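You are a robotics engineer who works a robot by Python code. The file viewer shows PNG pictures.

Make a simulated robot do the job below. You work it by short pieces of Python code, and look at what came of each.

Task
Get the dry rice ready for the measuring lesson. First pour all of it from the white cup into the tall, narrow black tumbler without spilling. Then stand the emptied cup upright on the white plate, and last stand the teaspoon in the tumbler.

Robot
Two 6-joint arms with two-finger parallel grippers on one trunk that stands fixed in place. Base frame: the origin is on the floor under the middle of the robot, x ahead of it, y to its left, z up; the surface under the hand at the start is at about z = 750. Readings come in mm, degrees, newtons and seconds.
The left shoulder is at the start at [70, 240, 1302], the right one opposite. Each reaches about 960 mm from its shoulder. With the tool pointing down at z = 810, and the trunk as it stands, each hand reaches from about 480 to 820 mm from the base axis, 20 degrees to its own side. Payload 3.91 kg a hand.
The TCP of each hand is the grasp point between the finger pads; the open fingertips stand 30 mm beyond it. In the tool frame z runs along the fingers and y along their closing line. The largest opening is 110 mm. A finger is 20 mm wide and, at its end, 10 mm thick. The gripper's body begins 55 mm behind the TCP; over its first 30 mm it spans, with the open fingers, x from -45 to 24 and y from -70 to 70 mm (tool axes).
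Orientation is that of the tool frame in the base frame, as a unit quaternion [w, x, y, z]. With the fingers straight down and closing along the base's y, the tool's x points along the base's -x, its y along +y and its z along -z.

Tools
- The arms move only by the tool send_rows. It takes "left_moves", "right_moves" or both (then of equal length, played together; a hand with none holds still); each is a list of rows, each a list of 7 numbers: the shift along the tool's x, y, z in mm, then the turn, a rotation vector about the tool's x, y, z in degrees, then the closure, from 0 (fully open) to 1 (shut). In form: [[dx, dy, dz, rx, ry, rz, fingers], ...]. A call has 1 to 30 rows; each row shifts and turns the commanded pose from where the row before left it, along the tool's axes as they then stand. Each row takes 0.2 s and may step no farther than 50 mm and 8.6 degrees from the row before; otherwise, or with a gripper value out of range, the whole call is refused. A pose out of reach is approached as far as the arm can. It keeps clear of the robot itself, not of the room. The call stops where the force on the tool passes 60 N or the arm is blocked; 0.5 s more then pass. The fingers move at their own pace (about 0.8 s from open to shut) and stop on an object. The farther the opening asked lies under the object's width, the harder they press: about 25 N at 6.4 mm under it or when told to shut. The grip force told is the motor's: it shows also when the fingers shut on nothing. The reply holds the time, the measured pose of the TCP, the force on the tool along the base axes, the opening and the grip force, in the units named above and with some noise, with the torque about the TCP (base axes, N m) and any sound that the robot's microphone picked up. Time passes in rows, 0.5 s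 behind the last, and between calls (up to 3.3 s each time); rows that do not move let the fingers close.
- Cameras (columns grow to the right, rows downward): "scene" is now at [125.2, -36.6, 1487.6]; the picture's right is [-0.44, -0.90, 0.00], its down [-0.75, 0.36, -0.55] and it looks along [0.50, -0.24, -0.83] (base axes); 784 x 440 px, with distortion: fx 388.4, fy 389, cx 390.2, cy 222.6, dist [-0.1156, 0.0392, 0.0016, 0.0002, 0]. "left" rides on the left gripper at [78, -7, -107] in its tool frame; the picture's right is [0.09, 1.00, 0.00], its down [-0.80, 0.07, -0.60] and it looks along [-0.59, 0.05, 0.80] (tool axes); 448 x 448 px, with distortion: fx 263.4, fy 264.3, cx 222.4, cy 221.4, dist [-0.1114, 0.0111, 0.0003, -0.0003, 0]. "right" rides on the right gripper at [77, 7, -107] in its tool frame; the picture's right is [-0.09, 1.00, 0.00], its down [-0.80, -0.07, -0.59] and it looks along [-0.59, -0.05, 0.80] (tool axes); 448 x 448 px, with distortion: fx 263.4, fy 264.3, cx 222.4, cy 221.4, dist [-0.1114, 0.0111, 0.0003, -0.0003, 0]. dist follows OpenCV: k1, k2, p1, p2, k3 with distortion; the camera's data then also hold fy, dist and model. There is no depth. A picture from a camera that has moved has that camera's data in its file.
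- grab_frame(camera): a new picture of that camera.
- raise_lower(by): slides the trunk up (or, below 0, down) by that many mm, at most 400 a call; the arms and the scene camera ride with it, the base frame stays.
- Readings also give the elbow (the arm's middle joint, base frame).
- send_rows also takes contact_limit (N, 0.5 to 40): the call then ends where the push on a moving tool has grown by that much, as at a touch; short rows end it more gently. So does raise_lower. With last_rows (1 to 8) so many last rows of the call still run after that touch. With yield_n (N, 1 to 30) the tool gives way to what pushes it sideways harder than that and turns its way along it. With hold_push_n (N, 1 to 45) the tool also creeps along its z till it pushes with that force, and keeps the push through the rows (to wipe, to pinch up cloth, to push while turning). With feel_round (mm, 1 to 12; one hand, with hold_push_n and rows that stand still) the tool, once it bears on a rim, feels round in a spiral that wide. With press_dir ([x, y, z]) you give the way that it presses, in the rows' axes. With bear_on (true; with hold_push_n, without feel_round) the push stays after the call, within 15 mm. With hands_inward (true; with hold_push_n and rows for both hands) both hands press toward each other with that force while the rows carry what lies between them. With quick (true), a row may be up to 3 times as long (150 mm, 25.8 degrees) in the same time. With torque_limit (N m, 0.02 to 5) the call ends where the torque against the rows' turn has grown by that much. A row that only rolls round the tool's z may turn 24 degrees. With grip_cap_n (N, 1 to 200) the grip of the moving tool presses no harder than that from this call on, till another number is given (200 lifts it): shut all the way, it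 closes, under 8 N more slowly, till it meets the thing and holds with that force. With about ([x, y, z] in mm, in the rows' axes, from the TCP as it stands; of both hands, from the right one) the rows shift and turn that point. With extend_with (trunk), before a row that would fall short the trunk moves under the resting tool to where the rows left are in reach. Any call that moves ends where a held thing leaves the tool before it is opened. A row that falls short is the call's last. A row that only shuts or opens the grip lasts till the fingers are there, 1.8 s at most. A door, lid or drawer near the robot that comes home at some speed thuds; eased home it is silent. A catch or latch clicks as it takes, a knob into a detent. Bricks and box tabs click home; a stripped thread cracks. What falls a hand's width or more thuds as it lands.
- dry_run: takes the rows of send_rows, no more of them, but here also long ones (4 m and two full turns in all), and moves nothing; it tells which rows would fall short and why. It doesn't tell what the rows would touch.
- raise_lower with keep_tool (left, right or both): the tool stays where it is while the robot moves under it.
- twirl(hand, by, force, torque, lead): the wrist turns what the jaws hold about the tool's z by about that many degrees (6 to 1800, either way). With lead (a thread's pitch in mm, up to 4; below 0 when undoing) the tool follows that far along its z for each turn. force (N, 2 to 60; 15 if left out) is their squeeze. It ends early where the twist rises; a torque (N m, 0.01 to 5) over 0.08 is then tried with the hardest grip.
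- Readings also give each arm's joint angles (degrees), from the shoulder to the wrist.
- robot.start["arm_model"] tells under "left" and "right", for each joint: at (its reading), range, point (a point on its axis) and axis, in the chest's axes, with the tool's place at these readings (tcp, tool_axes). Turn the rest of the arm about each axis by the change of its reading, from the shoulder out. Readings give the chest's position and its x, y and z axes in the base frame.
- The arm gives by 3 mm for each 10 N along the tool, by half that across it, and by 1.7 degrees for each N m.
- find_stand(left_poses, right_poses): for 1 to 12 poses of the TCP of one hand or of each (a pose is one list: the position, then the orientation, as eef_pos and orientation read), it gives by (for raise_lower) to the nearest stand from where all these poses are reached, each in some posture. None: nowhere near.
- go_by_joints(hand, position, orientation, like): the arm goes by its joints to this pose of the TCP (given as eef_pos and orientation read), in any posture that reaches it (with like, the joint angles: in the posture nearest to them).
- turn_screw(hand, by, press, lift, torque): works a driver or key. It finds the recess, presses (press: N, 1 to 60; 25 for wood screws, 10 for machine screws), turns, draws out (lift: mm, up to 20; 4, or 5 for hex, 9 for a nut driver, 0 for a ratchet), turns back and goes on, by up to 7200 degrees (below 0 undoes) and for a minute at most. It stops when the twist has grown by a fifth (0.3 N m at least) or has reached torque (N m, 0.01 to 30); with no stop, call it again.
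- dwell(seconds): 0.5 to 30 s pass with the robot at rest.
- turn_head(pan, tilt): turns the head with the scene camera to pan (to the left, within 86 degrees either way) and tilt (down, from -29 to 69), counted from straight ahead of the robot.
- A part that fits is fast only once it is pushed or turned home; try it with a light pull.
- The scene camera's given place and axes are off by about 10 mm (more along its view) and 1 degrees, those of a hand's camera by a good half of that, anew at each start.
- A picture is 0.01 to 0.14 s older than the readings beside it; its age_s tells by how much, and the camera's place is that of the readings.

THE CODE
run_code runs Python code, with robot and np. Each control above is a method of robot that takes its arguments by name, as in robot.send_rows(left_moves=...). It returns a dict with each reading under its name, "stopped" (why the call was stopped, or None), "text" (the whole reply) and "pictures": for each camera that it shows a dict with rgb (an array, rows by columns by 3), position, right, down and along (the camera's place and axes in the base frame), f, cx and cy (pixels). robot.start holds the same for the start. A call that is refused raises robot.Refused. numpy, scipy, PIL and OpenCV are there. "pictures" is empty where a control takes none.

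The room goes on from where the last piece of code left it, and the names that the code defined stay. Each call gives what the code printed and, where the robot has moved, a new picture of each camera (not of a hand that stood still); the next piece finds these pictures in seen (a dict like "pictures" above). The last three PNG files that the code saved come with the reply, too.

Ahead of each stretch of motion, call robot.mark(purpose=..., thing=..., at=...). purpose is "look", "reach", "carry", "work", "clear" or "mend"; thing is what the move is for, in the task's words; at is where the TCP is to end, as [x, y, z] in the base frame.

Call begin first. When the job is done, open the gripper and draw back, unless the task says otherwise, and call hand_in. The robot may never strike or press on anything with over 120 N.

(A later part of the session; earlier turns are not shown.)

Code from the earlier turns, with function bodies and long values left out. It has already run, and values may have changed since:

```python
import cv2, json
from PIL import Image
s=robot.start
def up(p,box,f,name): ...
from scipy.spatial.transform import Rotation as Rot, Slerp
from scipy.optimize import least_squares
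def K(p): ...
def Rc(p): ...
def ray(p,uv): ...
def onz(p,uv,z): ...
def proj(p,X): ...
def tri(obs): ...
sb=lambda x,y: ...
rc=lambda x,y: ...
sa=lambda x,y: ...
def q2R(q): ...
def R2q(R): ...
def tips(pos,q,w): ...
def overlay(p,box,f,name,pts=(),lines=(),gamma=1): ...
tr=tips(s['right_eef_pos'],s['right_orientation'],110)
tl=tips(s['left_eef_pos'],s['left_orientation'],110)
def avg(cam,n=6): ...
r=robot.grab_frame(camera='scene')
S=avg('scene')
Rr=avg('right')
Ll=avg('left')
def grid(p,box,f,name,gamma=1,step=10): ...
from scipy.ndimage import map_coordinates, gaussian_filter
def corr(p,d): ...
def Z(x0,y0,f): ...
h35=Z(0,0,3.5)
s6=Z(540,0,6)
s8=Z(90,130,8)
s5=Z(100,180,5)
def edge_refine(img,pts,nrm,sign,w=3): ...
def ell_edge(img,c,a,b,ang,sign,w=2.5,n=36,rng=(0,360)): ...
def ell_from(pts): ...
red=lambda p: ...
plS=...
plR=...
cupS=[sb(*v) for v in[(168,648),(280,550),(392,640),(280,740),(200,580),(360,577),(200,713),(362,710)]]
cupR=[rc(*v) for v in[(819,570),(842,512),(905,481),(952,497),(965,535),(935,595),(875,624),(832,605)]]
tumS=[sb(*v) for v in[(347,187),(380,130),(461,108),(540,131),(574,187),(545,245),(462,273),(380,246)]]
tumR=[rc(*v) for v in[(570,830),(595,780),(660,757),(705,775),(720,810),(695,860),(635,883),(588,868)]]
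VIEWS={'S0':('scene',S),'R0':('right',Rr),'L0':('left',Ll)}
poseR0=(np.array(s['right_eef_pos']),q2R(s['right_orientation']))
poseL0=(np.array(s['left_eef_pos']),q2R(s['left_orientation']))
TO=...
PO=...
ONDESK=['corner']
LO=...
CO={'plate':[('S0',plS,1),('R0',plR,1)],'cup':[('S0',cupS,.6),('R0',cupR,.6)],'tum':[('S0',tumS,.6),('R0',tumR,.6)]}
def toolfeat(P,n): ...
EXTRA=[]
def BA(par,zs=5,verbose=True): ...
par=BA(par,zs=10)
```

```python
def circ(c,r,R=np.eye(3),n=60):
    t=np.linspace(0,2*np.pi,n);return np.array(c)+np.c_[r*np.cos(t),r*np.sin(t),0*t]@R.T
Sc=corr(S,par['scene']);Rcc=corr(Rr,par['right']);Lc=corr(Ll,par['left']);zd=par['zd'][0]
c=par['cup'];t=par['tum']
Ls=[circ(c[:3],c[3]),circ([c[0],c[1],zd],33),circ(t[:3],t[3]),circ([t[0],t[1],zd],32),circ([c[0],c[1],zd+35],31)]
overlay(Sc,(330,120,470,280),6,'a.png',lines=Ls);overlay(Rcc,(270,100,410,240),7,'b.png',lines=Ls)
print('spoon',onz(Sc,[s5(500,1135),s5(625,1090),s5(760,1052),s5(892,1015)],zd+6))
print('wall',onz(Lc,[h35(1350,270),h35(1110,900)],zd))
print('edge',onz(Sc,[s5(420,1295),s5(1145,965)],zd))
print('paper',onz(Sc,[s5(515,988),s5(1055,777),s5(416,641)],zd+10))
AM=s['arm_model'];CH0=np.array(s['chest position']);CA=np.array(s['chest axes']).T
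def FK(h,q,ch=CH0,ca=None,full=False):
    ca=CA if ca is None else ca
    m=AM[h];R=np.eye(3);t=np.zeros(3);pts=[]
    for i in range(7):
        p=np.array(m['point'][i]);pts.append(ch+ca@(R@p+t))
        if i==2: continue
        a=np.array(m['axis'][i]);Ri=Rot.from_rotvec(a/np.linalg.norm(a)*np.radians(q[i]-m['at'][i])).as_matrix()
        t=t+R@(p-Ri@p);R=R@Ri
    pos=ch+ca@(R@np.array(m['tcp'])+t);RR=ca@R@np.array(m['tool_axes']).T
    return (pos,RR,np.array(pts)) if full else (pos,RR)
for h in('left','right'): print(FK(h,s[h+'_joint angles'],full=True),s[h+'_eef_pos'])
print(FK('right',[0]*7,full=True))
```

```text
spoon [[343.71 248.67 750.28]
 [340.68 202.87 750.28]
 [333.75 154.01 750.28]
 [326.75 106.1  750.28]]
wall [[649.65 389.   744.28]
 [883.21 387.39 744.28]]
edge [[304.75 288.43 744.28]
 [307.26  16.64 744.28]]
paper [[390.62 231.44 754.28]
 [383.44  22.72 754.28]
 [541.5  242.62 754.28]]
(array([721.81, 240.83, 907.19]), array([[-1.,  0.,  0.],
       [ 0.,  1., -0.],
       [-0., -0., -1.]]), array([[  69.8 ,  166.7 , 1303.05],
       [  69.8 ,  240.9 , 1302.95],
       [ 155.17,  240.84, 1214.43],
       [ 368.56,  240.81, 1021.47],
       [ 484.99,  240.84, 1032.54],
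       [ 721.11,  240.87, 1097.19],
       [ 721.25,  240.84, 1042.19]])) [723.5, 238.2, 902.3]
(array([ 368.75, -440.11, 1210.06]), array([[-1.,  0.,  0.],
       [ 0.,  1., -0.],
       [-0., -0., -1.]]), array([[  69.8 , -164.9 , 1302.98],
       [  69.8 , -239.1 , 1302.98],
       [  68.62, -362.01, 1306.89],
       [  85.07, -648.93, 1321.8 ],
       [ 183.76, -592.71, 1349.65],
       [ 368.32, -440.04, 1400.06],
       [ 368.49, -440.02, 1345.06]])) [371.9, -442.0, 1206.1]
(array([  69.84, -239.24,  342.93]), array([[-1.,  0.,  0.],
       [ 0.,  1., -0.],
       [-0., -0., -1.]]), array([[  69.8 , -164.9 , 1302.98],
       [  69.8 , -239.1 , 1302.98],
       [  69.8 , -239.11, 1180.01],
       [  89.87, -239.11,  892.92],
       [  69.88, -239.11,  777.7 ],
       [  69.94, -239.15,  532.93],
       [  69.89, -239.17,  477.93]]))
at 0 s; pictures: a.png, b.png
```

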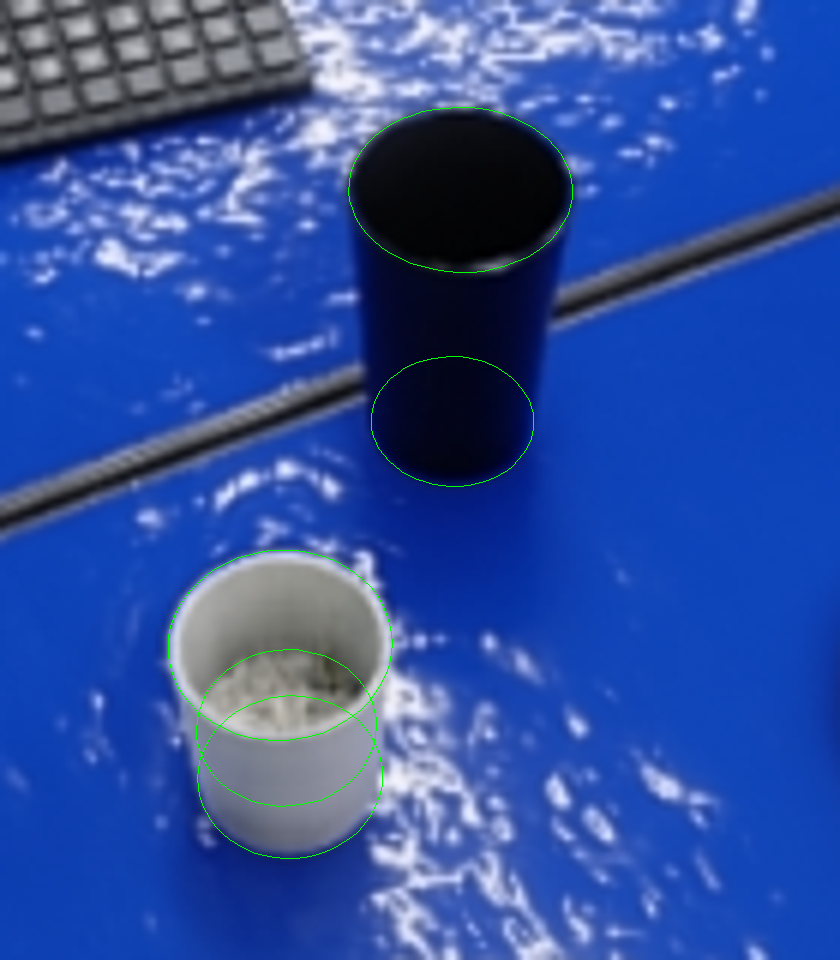

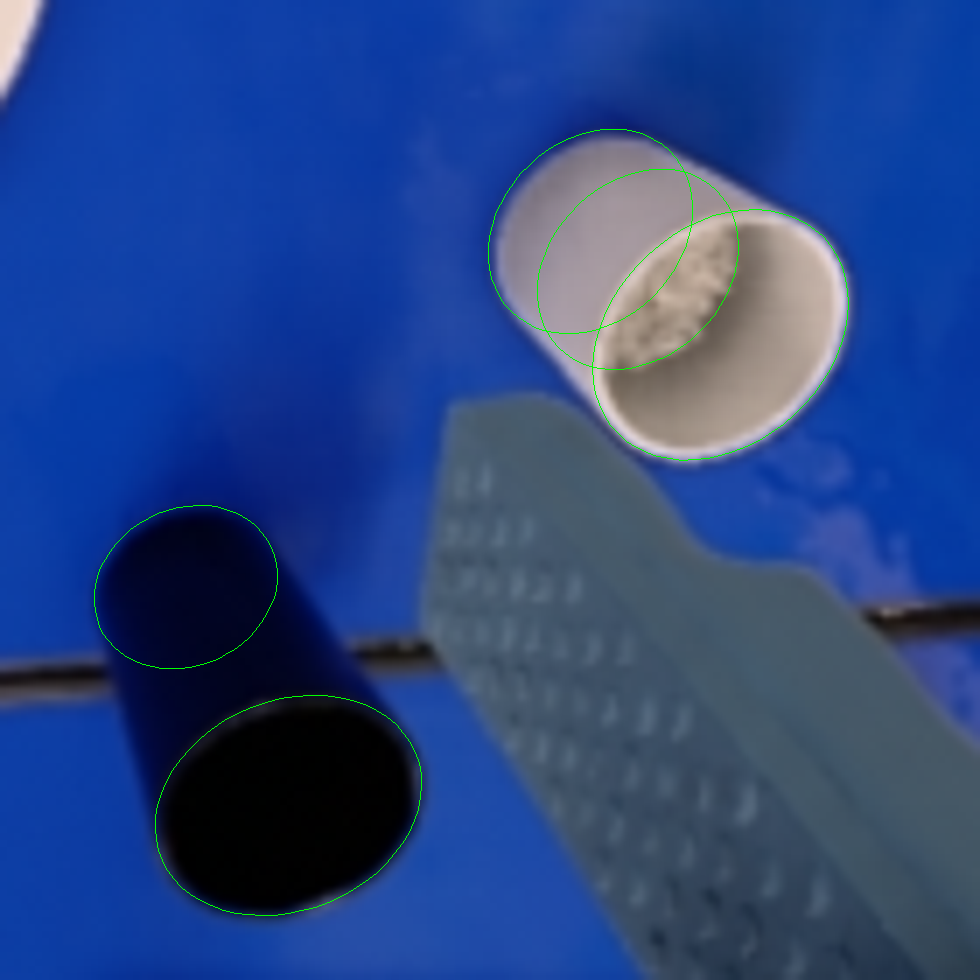

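```python
def rot(a,deg): return Rot.from_rotvec(np.array(a,float)*np.radians(deg)).as_matrix()
EX,EY,EZ=np.eye(3)
AX={}
for h in('left','right'):
    R0=FK(h,[0]*7)[1];AX[h]=[]
    for i in range(7):
        q=[0]*7;q[i]=10;AX[h].append(np.round(Rot.from_matrix(FK(h,q)[1]@R0.T).as_rotvec()/np.radians(10)))
    print(h,AX[h])
RT0=np.diag([-1.,1,-1]);LIM=np.array(AM['right']['range'])
wrap=lambda a:(a+180)%360-180
def IK(h,pos,R,dz=0):
    sg=-1 if h=='right' else 1
    Sh=np.array([71.5,sg*240.,1300+dz]);w=np.array(pos)-190*R[:,2]-Sh
    L1=np.hypot(20,410);L2=np.hypot(20,360);off=np.degrees(np.arctan2(20,410)+np.arctan2(20,360))
    ce=(w@w-L1**2-L2**2)/(2*L1*L2)
    if abs(ce)>1: return []
    q4=np.degrees(np.arccos(ce))+off
    v=np.array([20,0,-410.])+rot(-EY,q4)@np.array([-20,0,-360.]);out=[]
    sn=sg*w[1]/(-v[2])
    if abs(sn)>1: return []
    for q2 in(np.degrees(np.arcsin(sn)),180-np.degrees(np.arcsin(sn))):
        u=rot(AX[h][1],q2)@v
        q1=wrap(np.degrees(np.arctan2(w[0],-w[2])-np.arctan2(u[0],-u[2])))
        Rf=rot(-EY,q1)@rot(AX[h][1],q2)@rot(-EY,q4)
        M=Rf.T@R@RT0.T
        b=np.degrees(np.arccos(np.clip(M[2,2],-1,1)));a=np.degrees(np.arctan2(M[1,2],M[0,2]));c=np.degrees(np.arctan2(M[2,1],-M[2,0]))
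        for A,B,C in((a,b,c),(a+180,-b,c+180)):
            out.append(np.array([q1,q2,0,q4,wrap(A*AX[h][4][2]),B*AX[h][5][1],wrap(C*AX[h][6][2])]))
    return out
def margin(q): 
    m=np.minimum(q-LIM[:,0],LIM[:,1]-q);m[2]=999;return m.min()
print(IK('right',*poseR0))
def side(yaw,pitch,camup=True):
    z=np.array([np.cos(np.radians(yaw))*np.cos(np.radians(pitch)),np.sin(np.radians(yaw))*np.cos(np.radians(pitch)),-np.sin(np.radians(pitch))])
    y=np.array([-np.sin(np.radians(yaw)),np.cos(np.radians(yaw)),0])*(-1 if camup else 1)
    return np.array([np.cross(y,z),y,z]).T
print('cup grasp')
for dz in(0,-100,-200):
  for yaw in(-20,0,20,40,60):
    for pitch in(15,30,45):
        R=side(yaw,pitch)
        print(dz,yaw,pitch,[q.round() for q in IK('right',[503,-170,795],R,dz) if margin(q)>0])
print('spoon')
for dz in (0,80,140):
  for pitch in(30,35,40,45,50,60):
    print(dz,pitch,[q.round() for q in IK('right',[328,110,775],side(82,pitch),dz) if margin(q)>-15])
```

```text
left [array([ 0., -1.,  0.]), array([ 1., -0.,  0.]), array([-0.,  0., -0.]), array([-0., -1.,  0.]), array([-0., -0.,  1.]), array([ 0., -1., -0.]), array([-0., -0.,  1.])]
right [array([ 0., -1., -0.]), array([-1.,  0., -0.]), array([ 0., -0.,  0.]), array([-0., -1.,  0.]), array([ 0., -0., -1.]), array([-0., -1.,  0.]), array([ 0., -0., -1.])]
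[array([  20.71,   85.38,    0.  ,  128.28,   99.73, -108.92,   40.75]), array([  20.71,   85.38,    0.  ,  128.28,  -80.27,  108.92, -139.25]), array([ 14.77,  94.62,   0.  , 128.28, 102.81, -98.74,  38.67]), array([  14.77,   94.62,    0.  ,  128.28,  -77.19,   98.74, -141.33])]
cup grasp
0 -20 15 [array([ -17.,  -20.,    0.,   97.,  -92.,  -18., -104.]), array([-17., -20.,   0.,  97.,  88.,  18.,  76.])]
0 -20 30 [array([ -15.,  -21.,    0.,  103.,  -47.,  -31., -149.]), array([-15., -21.,   0., 103., 133.,  31.,  31.])]
0 -20 45 [array([ -11.,  -21.,    0.,  107.,  -33.,  -51., -162.]), array([-11., -21.,   0., 107., 147.,  51.,  18.])]
0 0 15 [array([-18., -11.,   0., 101.,   5.,  -8., 164.])]
0 0 30 []
0 0 45 []
0 20 15 [array([-16.,  -1.,   0., 101.,  63., -22., 112.]), array([ -16.,   -1.,    0.,  101., -117.,   22.,  -68.])]
0 20 30 [array([-15.,  -2.,   0., 106.,  28., -37., 145.]), array([ -15.,   -2.,    0.,  106., -152.,   37.,  -35.])]
0 20 45 [array([-10.,  -4.,   0., 109.,  14., -57., 154.])]
0 40 15 [array([-12.,   7.,   0.,  97.,  80., -40., 100.]), array([ -12.,    7.,    0.,   97., -100.,   40.,  -80.])]
0 40 30 [array([-11.,   6.,   0., 103.,  52., -49., 124.]), array([ -11.,    6.,    0.,  103., -128.,   49.,  -56.])]
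0 40 45 [array([ -7.,   3.,   0., 106.,  32., -65., 136.]), array([  -7.,    3.,    0.,  106., -148.,   65.,  -44.])]
0 60 15 [array([ -5.,  12.,   0.,  90.,  88., -60.,  92.]), array([ -5.,  12.,   0.,  90., -92.,  60., -88.])]
0 60 30 [array([ -4.,  11.,   0.,  97.,  66., -64., 109.]), array([  -4.,   11.,    0.,   97., -114.,   64.,  -71.])]
0 60 45 [array([ -2.,   7.,   0., 101.,  46., -75., 119.]), array([  -2.,    7.,    0.,  101., -134.,   75.,  -61.])]
-100 -20 15 []
-100 -20 30 []
-100 -20 45 []
-100 0 15 [array([-19., -15.,   0., 117.,   3., -23., 162.])]
-100 0 30 [array([-15., -17.,   0., 121.,  -6., -46., 168.])]
-100 0 45 [array([ -9., -17.,   0., 122., -11., -68., 170.])]
-100 20 15 [array([-17.,  -2.,   0., 117.,  38., -32., 139.]), array([ -17.,   -2.,    0.,  117., -142.,   32.,  -41.])]
-100 20 30 [array([-13.,  -3.,   0., 121.,  21., -53., 154.]), array([ -13.,   -3.,    0.,  121., -159.,   53.,  -26.])]
-100 20 45 [array([ -7.,  -6.,   0., 122.,  11., -74., 158.])]
-100 40 15 [array([-12.,  10.,   0., 113.,  65., -44., 123.]), array([ -12.,   10.,    0.,  113., -115.,   44.,  -57.])]
-100 40 30 [array([ -9.,   8.,   0., 117.,  45., -60., 139.]), array([  -9.,    8.,    0.,  117., -135.,   60.,  -41.])]
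-100 40 45 [array([ -3.,   4.,   0., 119.,  30., -79., 146.]), array([  -3.,    4.,    0.,  119., -150.,   79.,  -34.])]
-100 60 15 [array([ -6.,  15.,   0., 105.,  82., -60., 110.]), array([ -6.,  15.,   0., 105., -98.,  60., -70.])]
-100 60 30 [array([ -3.,  14.,   0., 111.,  63., -71., 124.]), array([  -3.,   14.,    0.,  111., -117.,   71.,  -56.])]
-100 60 45 [array([  1.,   9.,   0., 114.,  46., -86., 131.]), array([   1.,    9.,    0.,  114., -134.,   86.,  -49.])]
-200 -20 15 []
-200 -20 30 []
-200 -20 45 []
-200 0 15 [array([-16., -21.,   0., 130.,   0., -40., 158.])]
-200 0 30 []
-200 0 45 [array([ -1., -23.,   0., 132., -16., -85., 165.])]
-200 20 15 [array([-13.,  -2.,   0., 130.,  26., -47., 154.]), array([ -13.,   -2.,    0.,  130., -154.,   47.,  -26.])]
-200 20 30 [array([ -6.,  -4.,   0., 133.,  16., -70., 160.]), array([  -6.,   -4.,    0.,  133., -164.,   70.,  -20.])]
-200 20 45 [array([  2.,  -8.,   0., 132.,   8., -92., 161.])]
-200 40 15 [array([ -8.,  13.,   0., 126.,  55., -52., 143.]), array([  -8.,   13.,    0.,  126., -125.,   52.,  -37.])]
-200 40 30 [array([ -2.,  10.,   0., 129.,  42., -72., 153.]), array([  -2.,   10.,    0.,  129., -138.,   72.,  -27.])]
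-200 40 45 [array([  5.,   5.,   0., 129.,  31., -94., 155.]), array([   5.,    5.,    0.,  129., -149.,   94.,  -25.])]
-200 60 15 [array([ -2.,  20.,   0., 118.,  78., -63., 128.]), array([  -2.,   20.,    0.,  118., -102.,   63.,  -52.])]
-200 60 30 [array([  3.,  18.,   0., 121.,  63., -78., 139.]), array([   3.,   18.,    0.,  121., -117.,   78.,  -41.])]
-200 60 45 [array([  9.,  12.,   0., 123.,  49., -98., 143.]), array([   9.,   12.,    0.,  123., -131.,   98.,  -37.])]
spoon
0 30 [array([-22., -31.,   0., 101.,  32., -82.,  80.]), array([ -22.,  -31.,    0.,  101., -148.,   82., -100.])]
0 35 [array([-22., -34.,   0., 102.,  24., -82.,  81.]), array([ -22.,  -34.,    0.,  102., -156.,   82.,  -99.])]
0 40 [array([-23., -36.,   0., 103.,  17., -82.,  81.]), array([ -23.,  -36.,    0.,  103., -163.,   82.,  -99.])]
0 45 []
0 50 []
0 60 []
80 30 [array([-18., -24.,   0.,  86.,  39., -71.,  76.]), array([ -18.,  -24.,    0.,   86., -141.,   71., -104.])]
80 35 [array([-18., -26.,   0.,  88.,  32., -72.,  78.]), array([ -18.,  -26.,    0.,   88., -148.,   72., -102.])]
80 40 [array([-19., -28.,   0.,  90.,  25., -72.,  80.]), array([ -19.,  -28.,    0.,   90., -155.,   72., -100.])]
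80 45 [array([-19., -31.,   0.,  91.,  17., -72.,  82.]), array([ -19.,  -31.,    0.,   91., -163.,   72.,  -98.])]
80 50 [array([-20., -33.,   0.,  92.,   9., -72.,  83.]), array([ -20.,  -33.,    0.,   92., -171.,   72.,  -97.])]
80 60 [array([-20., -38.,   0.,  92.,  -6., -71.,  86.]), array([-20., -38.,   0.,  92., 174.,  71., -94.])]
140 30 [array([-13., -20.,   0.,  73.,  46., -64.,  70.]), array([ -13.,  -20.,    0.,   73., -134.,   64., -110.])]
140 35 [array([-14., -22.,   0.,  75.,  38., -64.,  73.]), array([ -14.,  -22.,    0.,   75., -142.,   64., -107.])]
140 40 [array([-15., -24.,   0.,  77.,  30., -63.,  77.]), array([ -15.,  -24.,    0.,   77., -150.,   63., -103.])]
140 45 [array([-15., -26.,   0.,  79.,  23., -63.,  80.]), array([ -15.,  -26.,    0.,   79., -157.,   63., -100.])]
140 50 [array([-16., -28.,   0.,  80.,  15., -63.,  83.]), array([ -16.,  -28.,    0.,   80., -165.,   63.,  -97.])]
140 60 [array([-16., -32.,   0.,  81.,  -0., -63.,  89.])]
at 0 s; pictures: none, as the robot has not moved
```

```python
def pose(p,R): return [float(v) for v in p]+[float(v) for v in R2q(R)]
def fs(h,poses):
    try:
        r=robot.find_stand(**{h+'_poses':[pose(*p) for p in poses]});return r
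    except robot.Refused as e: return {'text':str(e),'by':'ref'}
r=fs('right',[([328,110,770],side(82,30))]);print(r)
for pitch in(20,25,30,35,40): print('R spoon',pitch,fs('right',[([328,105,772],side(82,pitch))])['text'])
for yaw,pitch,cu in((82,90,True),(82,90,False),(82,60,True),(82,60,False),(-98,60,True),(-98,60,False),(-98,45,True)):
    R=side(yaw,pitch,cu)
    print('L spoon',yaw,pitch,cu,fs('left',[([334,160,780],R)])['text'],[q.round() for q in IK('left',[334,160,780],R) if margin(q)>0])
for yaw in(0,20,40,60):
    for pitch in(15,30,45):
        print('cup',yaw,pitch,fs('right',[([503,-170,795],side(yaw,pitch))])['text'])
```

```text
{'stopped': None, 'text': 'by: None', 'by': None, 'pictures': {}}
R spoon 20 by: None
R spoon 25 by: None
R spoon 30 by: None
R spoon 35 by: None
R spoon 40 by: None
L spoon 82 90 True by: None [array([ -17.,  -18.,    0.,  119.,  -18., -101., -107.]), array([-17., -18.,   0., 119., 162., 101.,  73.])]
L spoon 82 90 False by: None [array([ -17.,  -18.,    0.,  119.,  -18., -101.,   73.]), array([ -17.,  -18.,    0.,  119.,  162.,  101., -107.])]
L spoon 82 60 True by: None []
L spoon 82 60 False by: None []
L spoon -98 60 True by: 0.0 [array([ -14.,    3.,    0.,  115.,   33., -102.,   89.]), array([ -14.,    3.,    0.,  115., -147.,  102.,  -91.])]
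L spoon -98 60 False by: 0.0 [array([ -14.,    3.,    0.,  115.,   33., -102.,  -91.]), array([ -14.,    3.,    0.,  115., -147.,  102.,   89.])]
L spoon -98 45 True by: 0.0 [array([-14.,  10.,   0., 109.,  55., -97.,  90.]), array([ -14.,   10.,    0.,  109., -125.,   97.,  -90.])]
cup 0 15 by: 0.0
cup 0 30 by: 0.0
cup 0 45 by: None
cup 20 15 by: 0.0
cup 20 30 by: 0.0
cup 20 45 by: 0.0
cup 40 15 by: 0.0
cup 40 30 by: 0.0
cup 40 45 by: 0.0
cup 60 15 by: 0.0
cup 60 30 by: 0.0
cup 60 45 by: 0.0
at 0 s; pictures: scene
```

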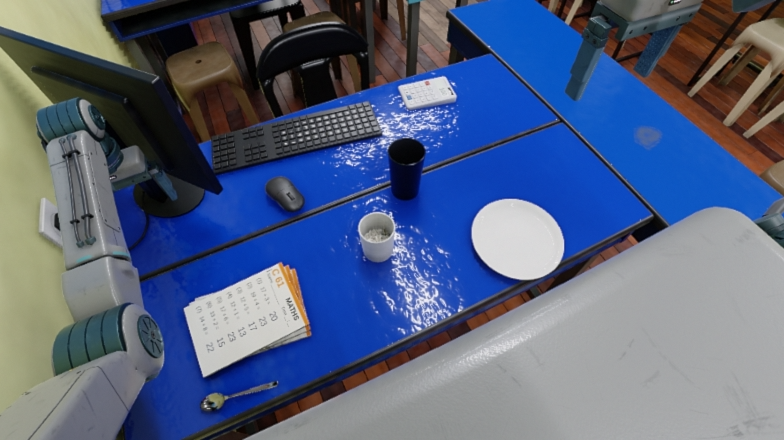

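```python
YAW=42;PIT=20;ZO=10;GD=50   # cup axis ZO ahead of the TCP, gripped GD under the rim
CUP=par['cup'].copy();TUM=par['tum'].copy();CUP[2]+=2;TUM[2]+=2;ZD=748;CH=CUP[2]-ZD
Rg=side(YAW,PIT);Pg=CUP[:3]-[0,0,GD]-ZO*Rg[:,2]
def boxpts(x,y,z,st=2.5):
    g=np.array(np.meshgrid(*[np.linspace(a,b,max(2,int(abs(b-a)/st)+1)) for a,b in(x,y,z)],indexing='ij'));m=np.ones(g.shape[1:],bool);m[1:-1,1:-1,1:-1]=False
    return g[:,m].T
def handpts(w):
    f=np.r_[boxpts((-10,10),(w/2,w/2+10),(8,30)),boxpts((-11,11),(w/2,w/2+16),(-55,8))]
    return np.r_[f,f*[1,-1,1]],boxpts((-45,25),(-56,56),(-120,-55),4)
def cuppts(rimT,upT):
    a=np.cross(upT,[0,1,0]);a/=np.linalg.norm(a);M=np.array([a,np.cross(upT,a),upT]).T
    return np.concatenate([circ(rimT-upT*d,CUP[3]-3*d/CH,M,90) for d in np.arange(0,CH,2)])
def tumclear(X):
    r=np.hypot(X[:,0]-TUM[0],X[:,1]-TUM[1]);z=X[:,2]-TUM[2]
    rw=TUM[3]-1.5+np.minimum(z,0)*7/130
    return (np.hypot(np.maximum(abs(r-rw)-1.5,0),np.maximum(z,0))).min()
rimT=Rg.T@(CUP[:3]-Pg);upT=Rg.T@EZ
def pourpose(th,back,h,yaw=YAW,lat=0):
    f=np.array([np.cos(np.radians(yaw)),np.sin(np.radians(yaw)),0]);d=np.cross(f,EZ)
    R0=side(yaw,PIT);R0=Rot.align_vectors([EZ],[R0@upT])[0].as_matrix()@R0
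    lipT=rimT+R0.T@d*CUP[3];R=rot(f,th)@R0
    return TUM[:3]-d*back+EZ*h+f*lat-R@lipT,R
fp,bp=handpts(68);cp=cuppts(rimT,upT)
print(Pg)
for th,back,h in((0,70,45),(30,40,35),(45,28,28),(60,18,20),(70,15,15),(80,14,11),(90,14,7),(100,14,5),(110,14,4),(125,14,3),(140,14,3)):
    p,R=pourpose(th,back,h)
    print(th,p,[round(tumclear(p+X@R.T),1) for X in(cp,fp,bp)],[q.round() for q in IK('right',p,R) if margin(q)>0 and q[5]>0])
f=np.array([np.cos(np.radians(YAW)),np.sin(np.radians(YAW)),0])
Ppre=Pg-f*105+EZ*100;Rpre=side(YAW-2,PIT)
qs=[q for q in IK('right',Ppre,Rpre) if margin(q)>0 and q[5]>0];print(Ppre,qs,fs('right',[(Ppre,Rpre),(Pg,Rg)])['text'])
q0=np.array(s['right_joint angles'])
for u in np.linspace(0,1,9):
    p,R,pts=FK('right',q0+(qs[0]-q0)*u,full=True);print(p,R[:,2],pts[3])
for yaw in(0,20,42,60):
    R=side(yaw,PIT);p=np.array([392,-446,Pg[2]+8])-ZO*R[:,2]*[1,1,0]
    print('plate',yaw,[q.round() for q in IK('right',p,R) if margin(q)>0 and q[5]>0],fs('right',[(p,R)])['text'])
```

```text
[ 496.26 -175.79  788.88]
0 [ 542.95 -219.11  877.13] [np.float64(32.7), np.float64(17.6), np.float64(43.6)] [array([  -6.,   17.,    0.,  105., -111.,   47.,  -56.])]
30 [ 550.7  -227.72  891.56] [np.float64(19.6), np.float64(7.9), np.float64(27.9)] [array([ -2.,  21.,   0., 100., -97.,  54., -35.])]
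45 [ 556.14 -233.76  899.49] [np.float64(13.1), np.float64(5.5), np.float64(19.8)] [array([  0.,  22.,   0.,  97., -89.,  57., -25.])]
60 [ 562.92 -241.29  906.92] [np.float64(7.9), np.float64(4.0), np.float64(15.1)] [array([  2.,  23.,   0.,  93., -81.,  60., -16.])]
70 [ 566.47 -245.24  911.95] [np.float64(6.9), np.float64(5.5), np.float64(15.4)] [array([  3.,  24.,   0.,  91., -76.,  61., -10.])]
80 [ 569.83 -248.97  917.44] [np.float64(7.4), np.float64(8.1), np.float64(16.2)] [array([  4.,  24.,   0.,  89., -72.,  63.,  -4.])]
90 [ 573.58 -253.14  922.08] [np.float64(7.8), np.float64(10.4), np.float64(16.9)] [array([  5.,  24.,   0.,  87., -67.,  63.,   2.])]
100 [ 578.28 -258.36  927.61] [np.float64(9.4), np.float64(11.5), np.float64(17.1)] [array([  6.,  24.,   0.,  85., -63.,  64.,   9.])]
110 [ 583.79 -264.47  932.82] [np.float64(11.9), np.float64(12.9), np.float64(17.3)] [array([  6.,  24.,   0.,  83., -59.,  64.,  16.])]
125 [ 593.18 -274.9   938.22] [np.float64(14.6), np.float64(15.7), np.float64(17.4)] [array([  7.,  23.,   0.,  81., -53.,  63.,  26.])]
140 [ 603.36 -286.2   940.77] [np.float64(13.6), np.float64(19.9), np.float64(17.5)] [array([  8.,  23.,   0.,  78., -48.,  62.,  36.])]
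[ 418.23 -246.05  888.88] [array([ -26.43,   29.16,    0.  ,  119.89, -104.15,   32.47,  -54.58])] by: 0.0
[ 368.75 -440.11 1210.06] [ 0. -0. -1.] [  85.07 -648.93 1321.8 ]
[ 396.75 -408.81 1158.53] [ 0.06  0.19 -0.98] [  97.85 -646.95 1265.34]
[ 417.35 -375.84 1110.81] [ 0.12  0.37 -0.92] [  99.95 -637.35 1207.91]
[ 431.43 -343.59 1067.24] [ 0.19  0.52 -0.84] [  91.42 -620.29 1152.07]
[ 439.7  -314.11 1027.5 ] [ 0.27  0.63 -0.73] [  72.86 -596.11 1100.28]
[ 442.56 -288.92  990.88] [ 0.37  0.7  -0.61] [  45.46 -565.24 1054.81]
[ 439.99 -268.92  956.5 ] [ 0.48  0.72 -0.5 ] [  10.84 -528.28 1017.59]
[ 431.57 -254.42  923.64] [ 0.6   0.69 -0.41] [ -28.96 -485.9   990.12]
[ 416.58 -245.1   891.93] [ 0.72  0.6  -0.34] [ -71.61 -438.91  973.39]
plate 0 [array([-38.,  38.,   0., 105.,  94.,  11., 122.])] by: 0.0
plate 20 [array([ -37.,   46.,    0.,   98.,   -8.,   16., -136.])] by: 0.0
plate 42 [array([ -31.,   49.,    0.,   89.,  -34.,   40., -115.])] by: 0.0
plate 60 [array([ -21.,   49.,    0.,   80.,  -47.,   62., -112.])] by: 0.0
at 0 s; pictures: scene
```

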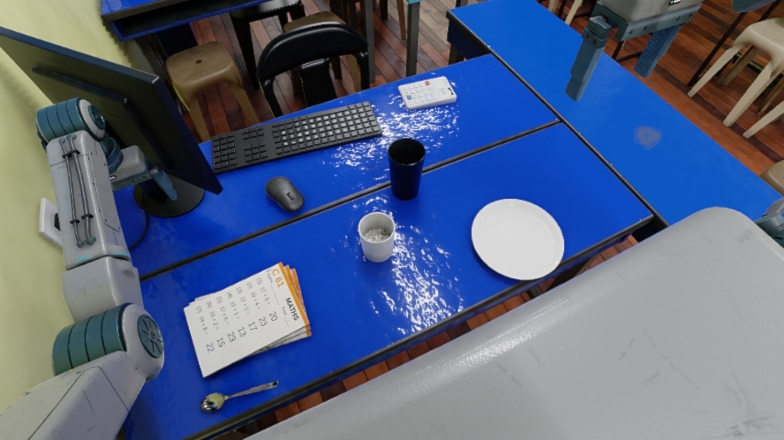

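```python
robot.mark(purpose='reach',thing='white cup',at=[float(v) for v in Pg])
Rpre=side(YAW,24)
qs=[q for q in IK('right',Ppre,Rpre) if margin(q)>0 and q[5]>0]
r=robot.go_by_joints(hand='right',position=[float(v) for v in Ppre],orientation=[float(v) for v in R2q(Rpre)],like=[float(v) for v in qs[0]])
print(r['text']);last=r
```

```text
time_s: 4.0
left_eef_pos: [723.6, 238.0, 902.0]
left_orientation: [-0.001, 0.0, 1.0, 0.002]
left_ft_force: [-0.7, -1.0, 0.7]
left_torque: [0.02, 0.01, 0.01]
left_gripper_width: 109.9
left_finger_force: 0.1
left_joint angles: [44.0, -0.1, 0.0, 61.1, -0.1, -105.1, 0.0]
left_elbow: [368.1, 240.1, 1019.1]
right_eef_pos: [417.9, -246.0, 886.6]
right_orientation: [-0.197, 0.783, 0.302, 0.507]
right_ft_force: [0.5, 0.4, -0.1]
right_torque: [0.01, 0.0, 0.01]
right_gripper_width: 110.0
right_finger_force: 0.0
right_joint angles: [-25.3, 30.2, 0.0, 120.9, -109.3, 37.1, -49.1]
right_elbow: [-61.9, -445.4, 971.6]
trunk travel left (down, up): [-797.0, 143.0]
chest position: [3.7, -1.2, 1301.0]
chest axes: [[1.0, 0.0, -0.0024], [0.0, 1.0, 0.0007], [0.0024, -0.0007, 1.0]]
head pan, tilt: [-25.9, 56.4]
at 4 s; pictures: scene, right
```

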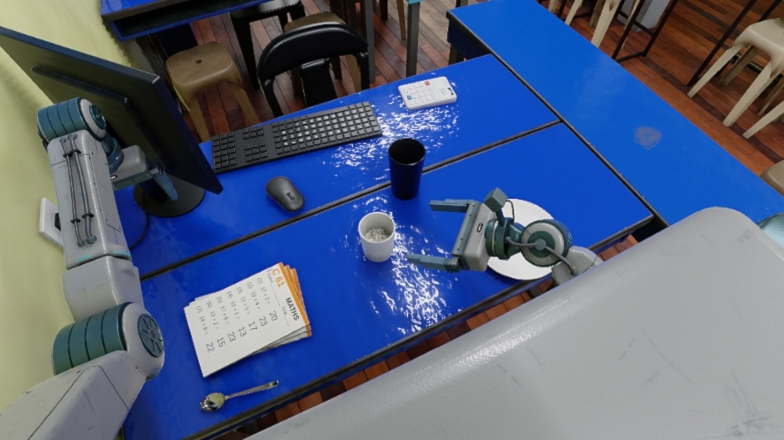

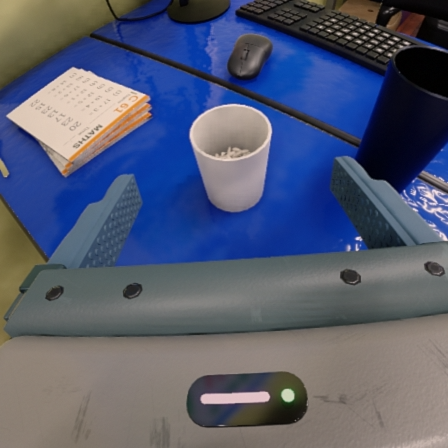

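```python
R1=avg('right',3);S1=avg('scene',3);VIEWS['R1']=('right',R1);VIEWS['S1']=('scene',S1)
getpose=lambda r,h:(np.array(r[h+'_eef_pos']),q2R(r[h+'_orientation']))
poseR1=getpose(last,'right')
overlay(corr(R1,par['right']),(170,0,448,230),5,'a.png',lines=Ls,pts=[par['kbd']])
overlay(corr(R1,par['right']),(0,0,220,220),5,'b.png',pts=[par['pap1'],par['pap3'],[326.75,106.1,750]])
names=['s-b','s-a','s+a','s+b','t+-','t--','t++','t-+']
overlay(corr(S1,par['scene']),(390,170,610,300),6,'c.png',pts=[poseR1[0]+poseR1[1]@toolfeat(par,n) for n in names]+[corr(R1,par['right'])['position']],gamma=.7)
```

```text
at 4 s; pictures: a.png, b.png, c.png
```

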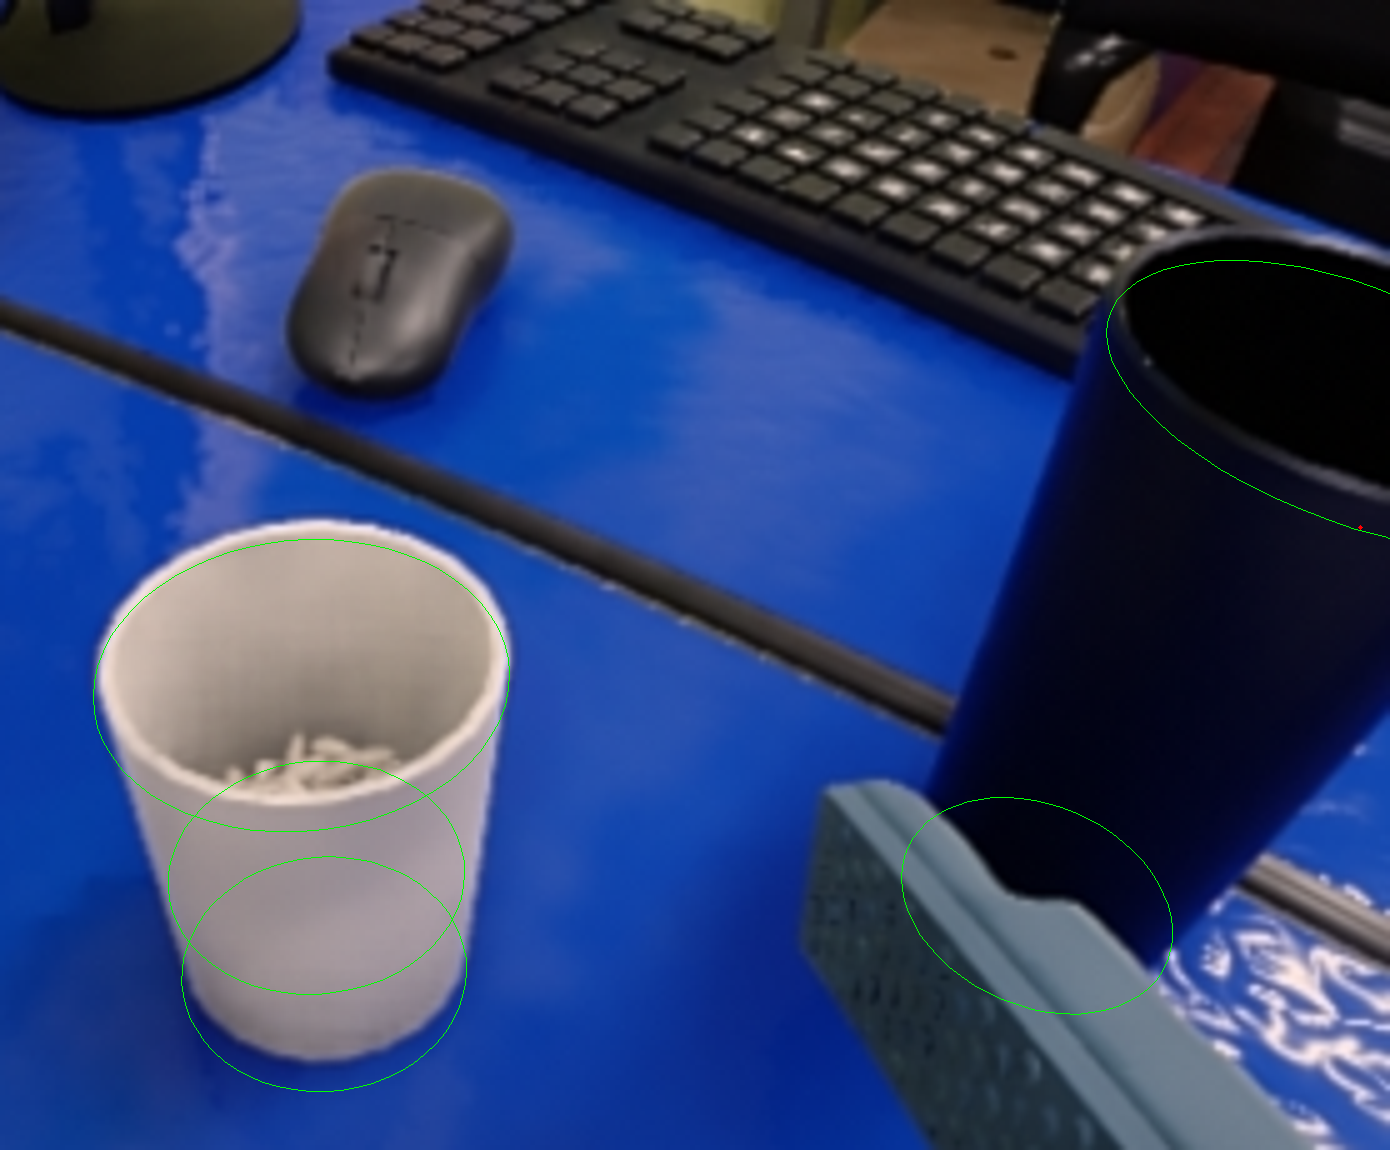

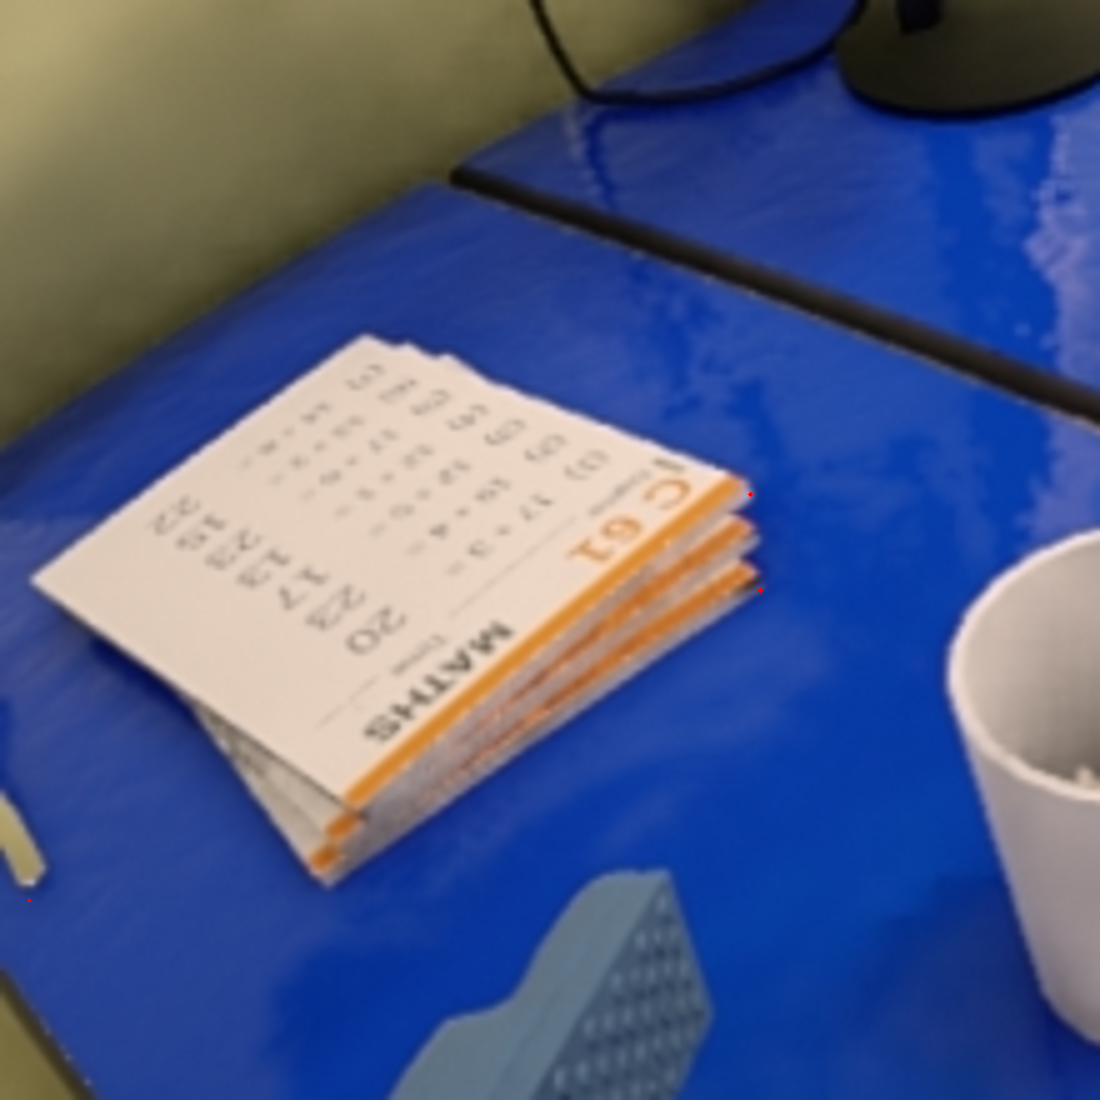

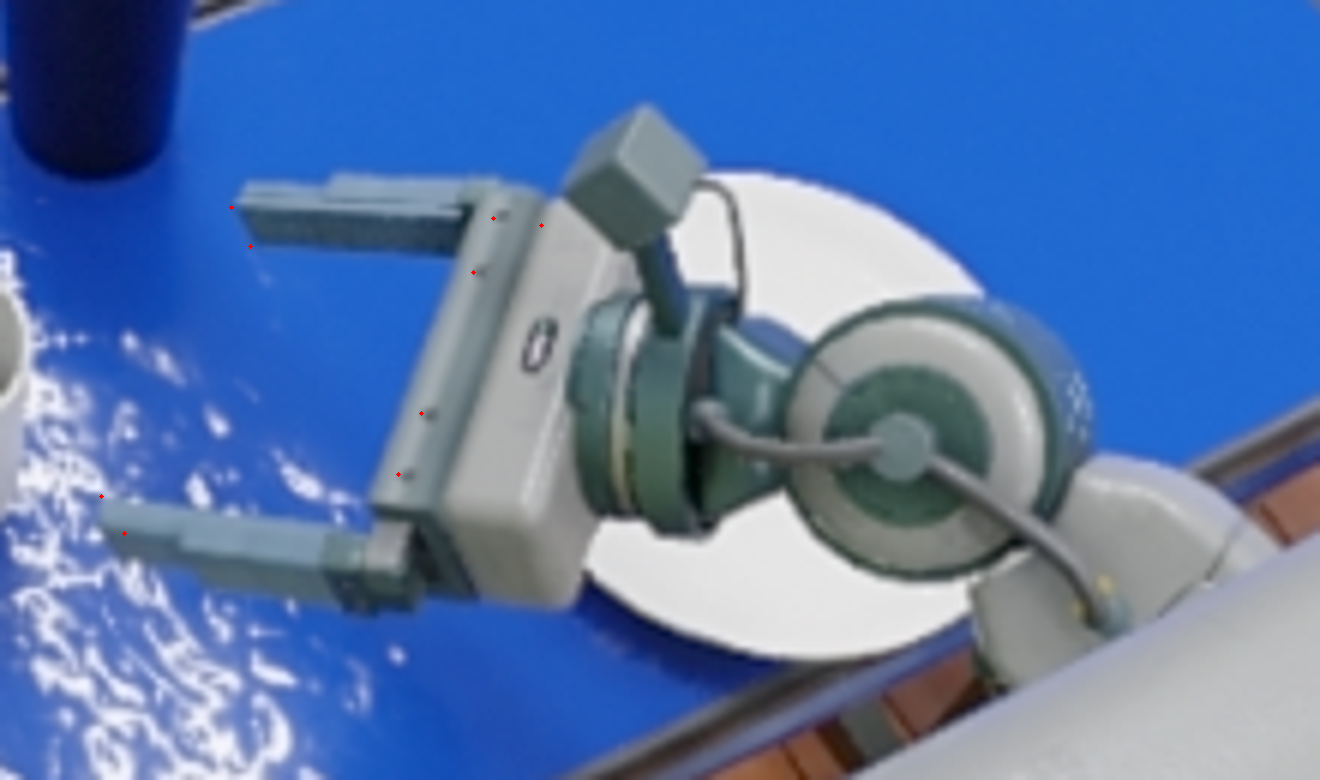

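```python
za=Z(170,0,5);zb=Z(0,0,5);zc=Z(390,170,6)
CO['cup'].append(('R1',[za(*v) for v in[(96,670),(125,598),(210,540),(320,519),(430,542),(492,595),(511,660),(480,738),(400,790),(290,809),(190,790),(122,738)]],.6))
CO['tum'].append(('R1',[za(*v) for v in[(1106,298),(1135,253),(1230,224),(1310,230),(1380,250),(1130,362),(1200,425),(1290,473),(1380,503)]],.7))
CO['cupb']=[('R1',[za(*v) for v in[(200,1003),(250,1045),(325,1061),(400,1042),(450,998)]],.8)]
par['cupb']=np.array([503,-170,750,31.])
EXTRA.append(lambda P,C:np.r_[(P['cupb'][:2]-P['cup'][:2])/.2,(P['cupb'][2]-P['zd']-.5)/.5])
PO['pap1'].append(('R1',zb(745,478),.7));PO['pap3'].append(('R1',zb(758,571),.7))
PO['papA']=[('S0',s5(515,988),.6),('R1',zb(30,580),.6)];PO['papB']=[('S0',s5(416,641),.6),('R1',zb(362,333),.6)];PO['papC']=[('S0',s5(1047,719),.6),('R1',zb(360,808),.6)]
PO['cornL']=[('L0',h35(1343,246),1),('R1',zb(440,183),1.5)];ONDESK.append('cornL')
PO['spend']=[('S0',s5(892,1015),.7),('R1',zb(36,880),.7)]
LO['seam'].append(('R1',[zb(470,181),zb(1090,405),za(500,512),za(940,712),za(1380,938)]))
for n,v in (('s+b',(503,215)),('s+a',(482,271)),('s-a',(431,413)),('s-b',(409,474)),('t++',(237,203)),('t-+',(256,244)),('t+-',(108,500))): TO.append(('S1',poseR1,n,zc(*v),.6))
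par=BA(par,zs=5)
```

```text
scene [-10.63  14.06   8.1   -0.33  -0.67  -0.46] +- [2.07 1.82 0.82 0.15 0.15 0.06]
right [-5.51  1.56  7.24 -0.44 -0.19  0.06] +- [0.11 0.46 0.78 0.08 0.05 0.07]
left [-0.2  -8.09 -9.29 -0.15 -0.21  0.07] +- [0.36 0.7  0.84 0.27 0.18 0.13]
zd [750.55] +- [1.42]
scr [ 23.63  24.99  45.54 -64.42] +- [0.47 0.27 0.48 0.76]
tip [ 9.47 55.57 28.92] +- [0.23 0.32 0.6 ]
plate [ 392.92 -445.69  770.83   99.81] +- [0.73 0.58 1.6  0.35]
cup [ 504.81 -169.23  836.12   36.41] +- [0.63 0.5  0.87 0.21]
tum [ 620.71 -291.39  882.2    39.31] +- [1.08 0.46 0.86 0.31]
seam [654.22  -5.97] +- [1.08 2.37]
corner [ 311.16 -785.91  750.52] +- [1.46 2.   1.72]
kbd [ 809.56 -317.04  758.49] +- [6.34 2.16 6.8 ]
pap1 [551.71  27.97 768.81] +- [1.29 1.4  1.77]
pap3 [532.38   6.09 757.  ] +- [1.18 1.35 1.79]
stain [ 499.02 -962.79  764.04] +- [ 8.1  19.72 18.15]
monc [703.27  97.4  855.31] +- [1.73 2.46 3.07]
cupb [ 504.82 -169.23  751.05   32.49] +- [0.66 0.53 1.48 0.82]
papA [388.65 226.58 766.74] +- [0.99 1.6  1.66]
papB [535.77 236.76 768.15] +- [1.29 1.85 1.79]
papC [404.71  17.59 767.23] +- [0.88 1.39 1.59]
cornL [643.74 382.07 750.26] +- [1.27 1.55 1.72]
spend [329.57 106.14 752.77] +- [1.01 1.6  1.77]
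{'ps': 1.4, 'pl': 1.3, 'tip': 1.9, 'T12S0s-b': 1.4, 'T26S1s+b': 1.4, 'T29S1s-b': 1.2, 'T30S1t++': 2.5, 'T31S1t-+': 2.1, 'cornLR1': 1.7, 'seamS0': 1.6, 'seamR0': 1.2, 'plateR0': 2.3, 'cupR1': 1.2, 'tumR0': 1.9, 'tumR1': 1.7}
at 4 s; pictures: none, as the robot has not moved
```

```python
CUP=par['cup'].copy();TUM=par['tum'].copy();ZD=750.5;CH=CUP[2]-ZD
PIT=22;GD=49;ZO=11
Rg=side(YAW,PIT);Pg=CUP[:3]-[0,0,GD]-ZO*Rg[:,2]
def rows_from(start,poses,fing):
    p,R=start;out=[];fing=np.broadcast_to(fing,(len(poses),))
    for (p2,R2),g in zip(poses,fing):
        out.append([float(v) for v in (*(R.T@(p2-p)),*np.degrees(Rot.from_matrix(R.T@R2).as_rotvec()),g)]);p,R=p2,R2
    return out
ease=lambda u:u*u*(3-2*u)
def bez(ps,u):
    ps=[np.array(p,float) for p in ps]
    while len(ps)>1: ps=[a+(b-a)*u for a,b in zip(ps,ps[1:])]
    return ps[0]
def rint(R0,R1,u): return R0@Rot.from_rotvec(Rot.from_matrix(R0.T@R1).as_rotvec()*u).as_matrix()
def path(a,b,n,via=(),e=ease,rend=1.):
    return [(bez([a[0],*via,b[0]],e(u)),rint(a[1],b[1],e(min(1,u/rend)))) for u in np.arange(1,n+1)/n]
def err(r,h,tg):
    p,R=getpose(r,h);print(h,'at',p,'err',p-tg[0],np.degrees(Rot.from_matrix(R@tg[1].T).as_rotvec()),'F',r[h+'_ft_force'],'T',r[h+'_torque'],'w',r[h+'_gripper_width'],r[h+'_finger_force'],'q',r[h+'_joint angles'],'stop',r['stopped'],'t',r['time_s'],'chest',r['chest position'],[l for l in r['text'].split('\n') if not l.startswith(('left_','right_','time_s','trunk tr','chest','head'))])
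cur=getpose(last,'right')
ps=path(cur,(Pg,Rg),11,via=[Pg-Rg[:,2]*70])
rows=rows_from(cur,ps,0)
print(robot.dry_run(right_moves=rows)['text'])
last=robot.send_rows(right_moves=rows);err(last,'right',(Pg,Rg))
R2=avg('right',3)
Ls=[circ(CUP[:3],CUP[3]),circ([*CUP[:2],ZD],32.5),circ(TUM[:3],TUM[3])]
overlay(corr(R2,par['right']),(0,0,448,300),3,'a.png',lines=Ls)
```

```text
every row is in reach
right at [ 497.5 -174.8  792.1] err [0.27 1.25 0.86] [ 0.32 -0.04 -0.08] F [0.2, 0.4, -0.9] T [-0.01, 0.01, 0.01] w 110.0 0.0 q [-12.0, 8.3, 0.0, 99.6, -111.2, 43.8, -69.6] stop None t 6.7 chest [4.2, 0.5, 1301.2] ["right joints allow a turn about the tool's z of: [240.0, -100.0]"]
at 7 s; pictures: scene, right, a.png
```

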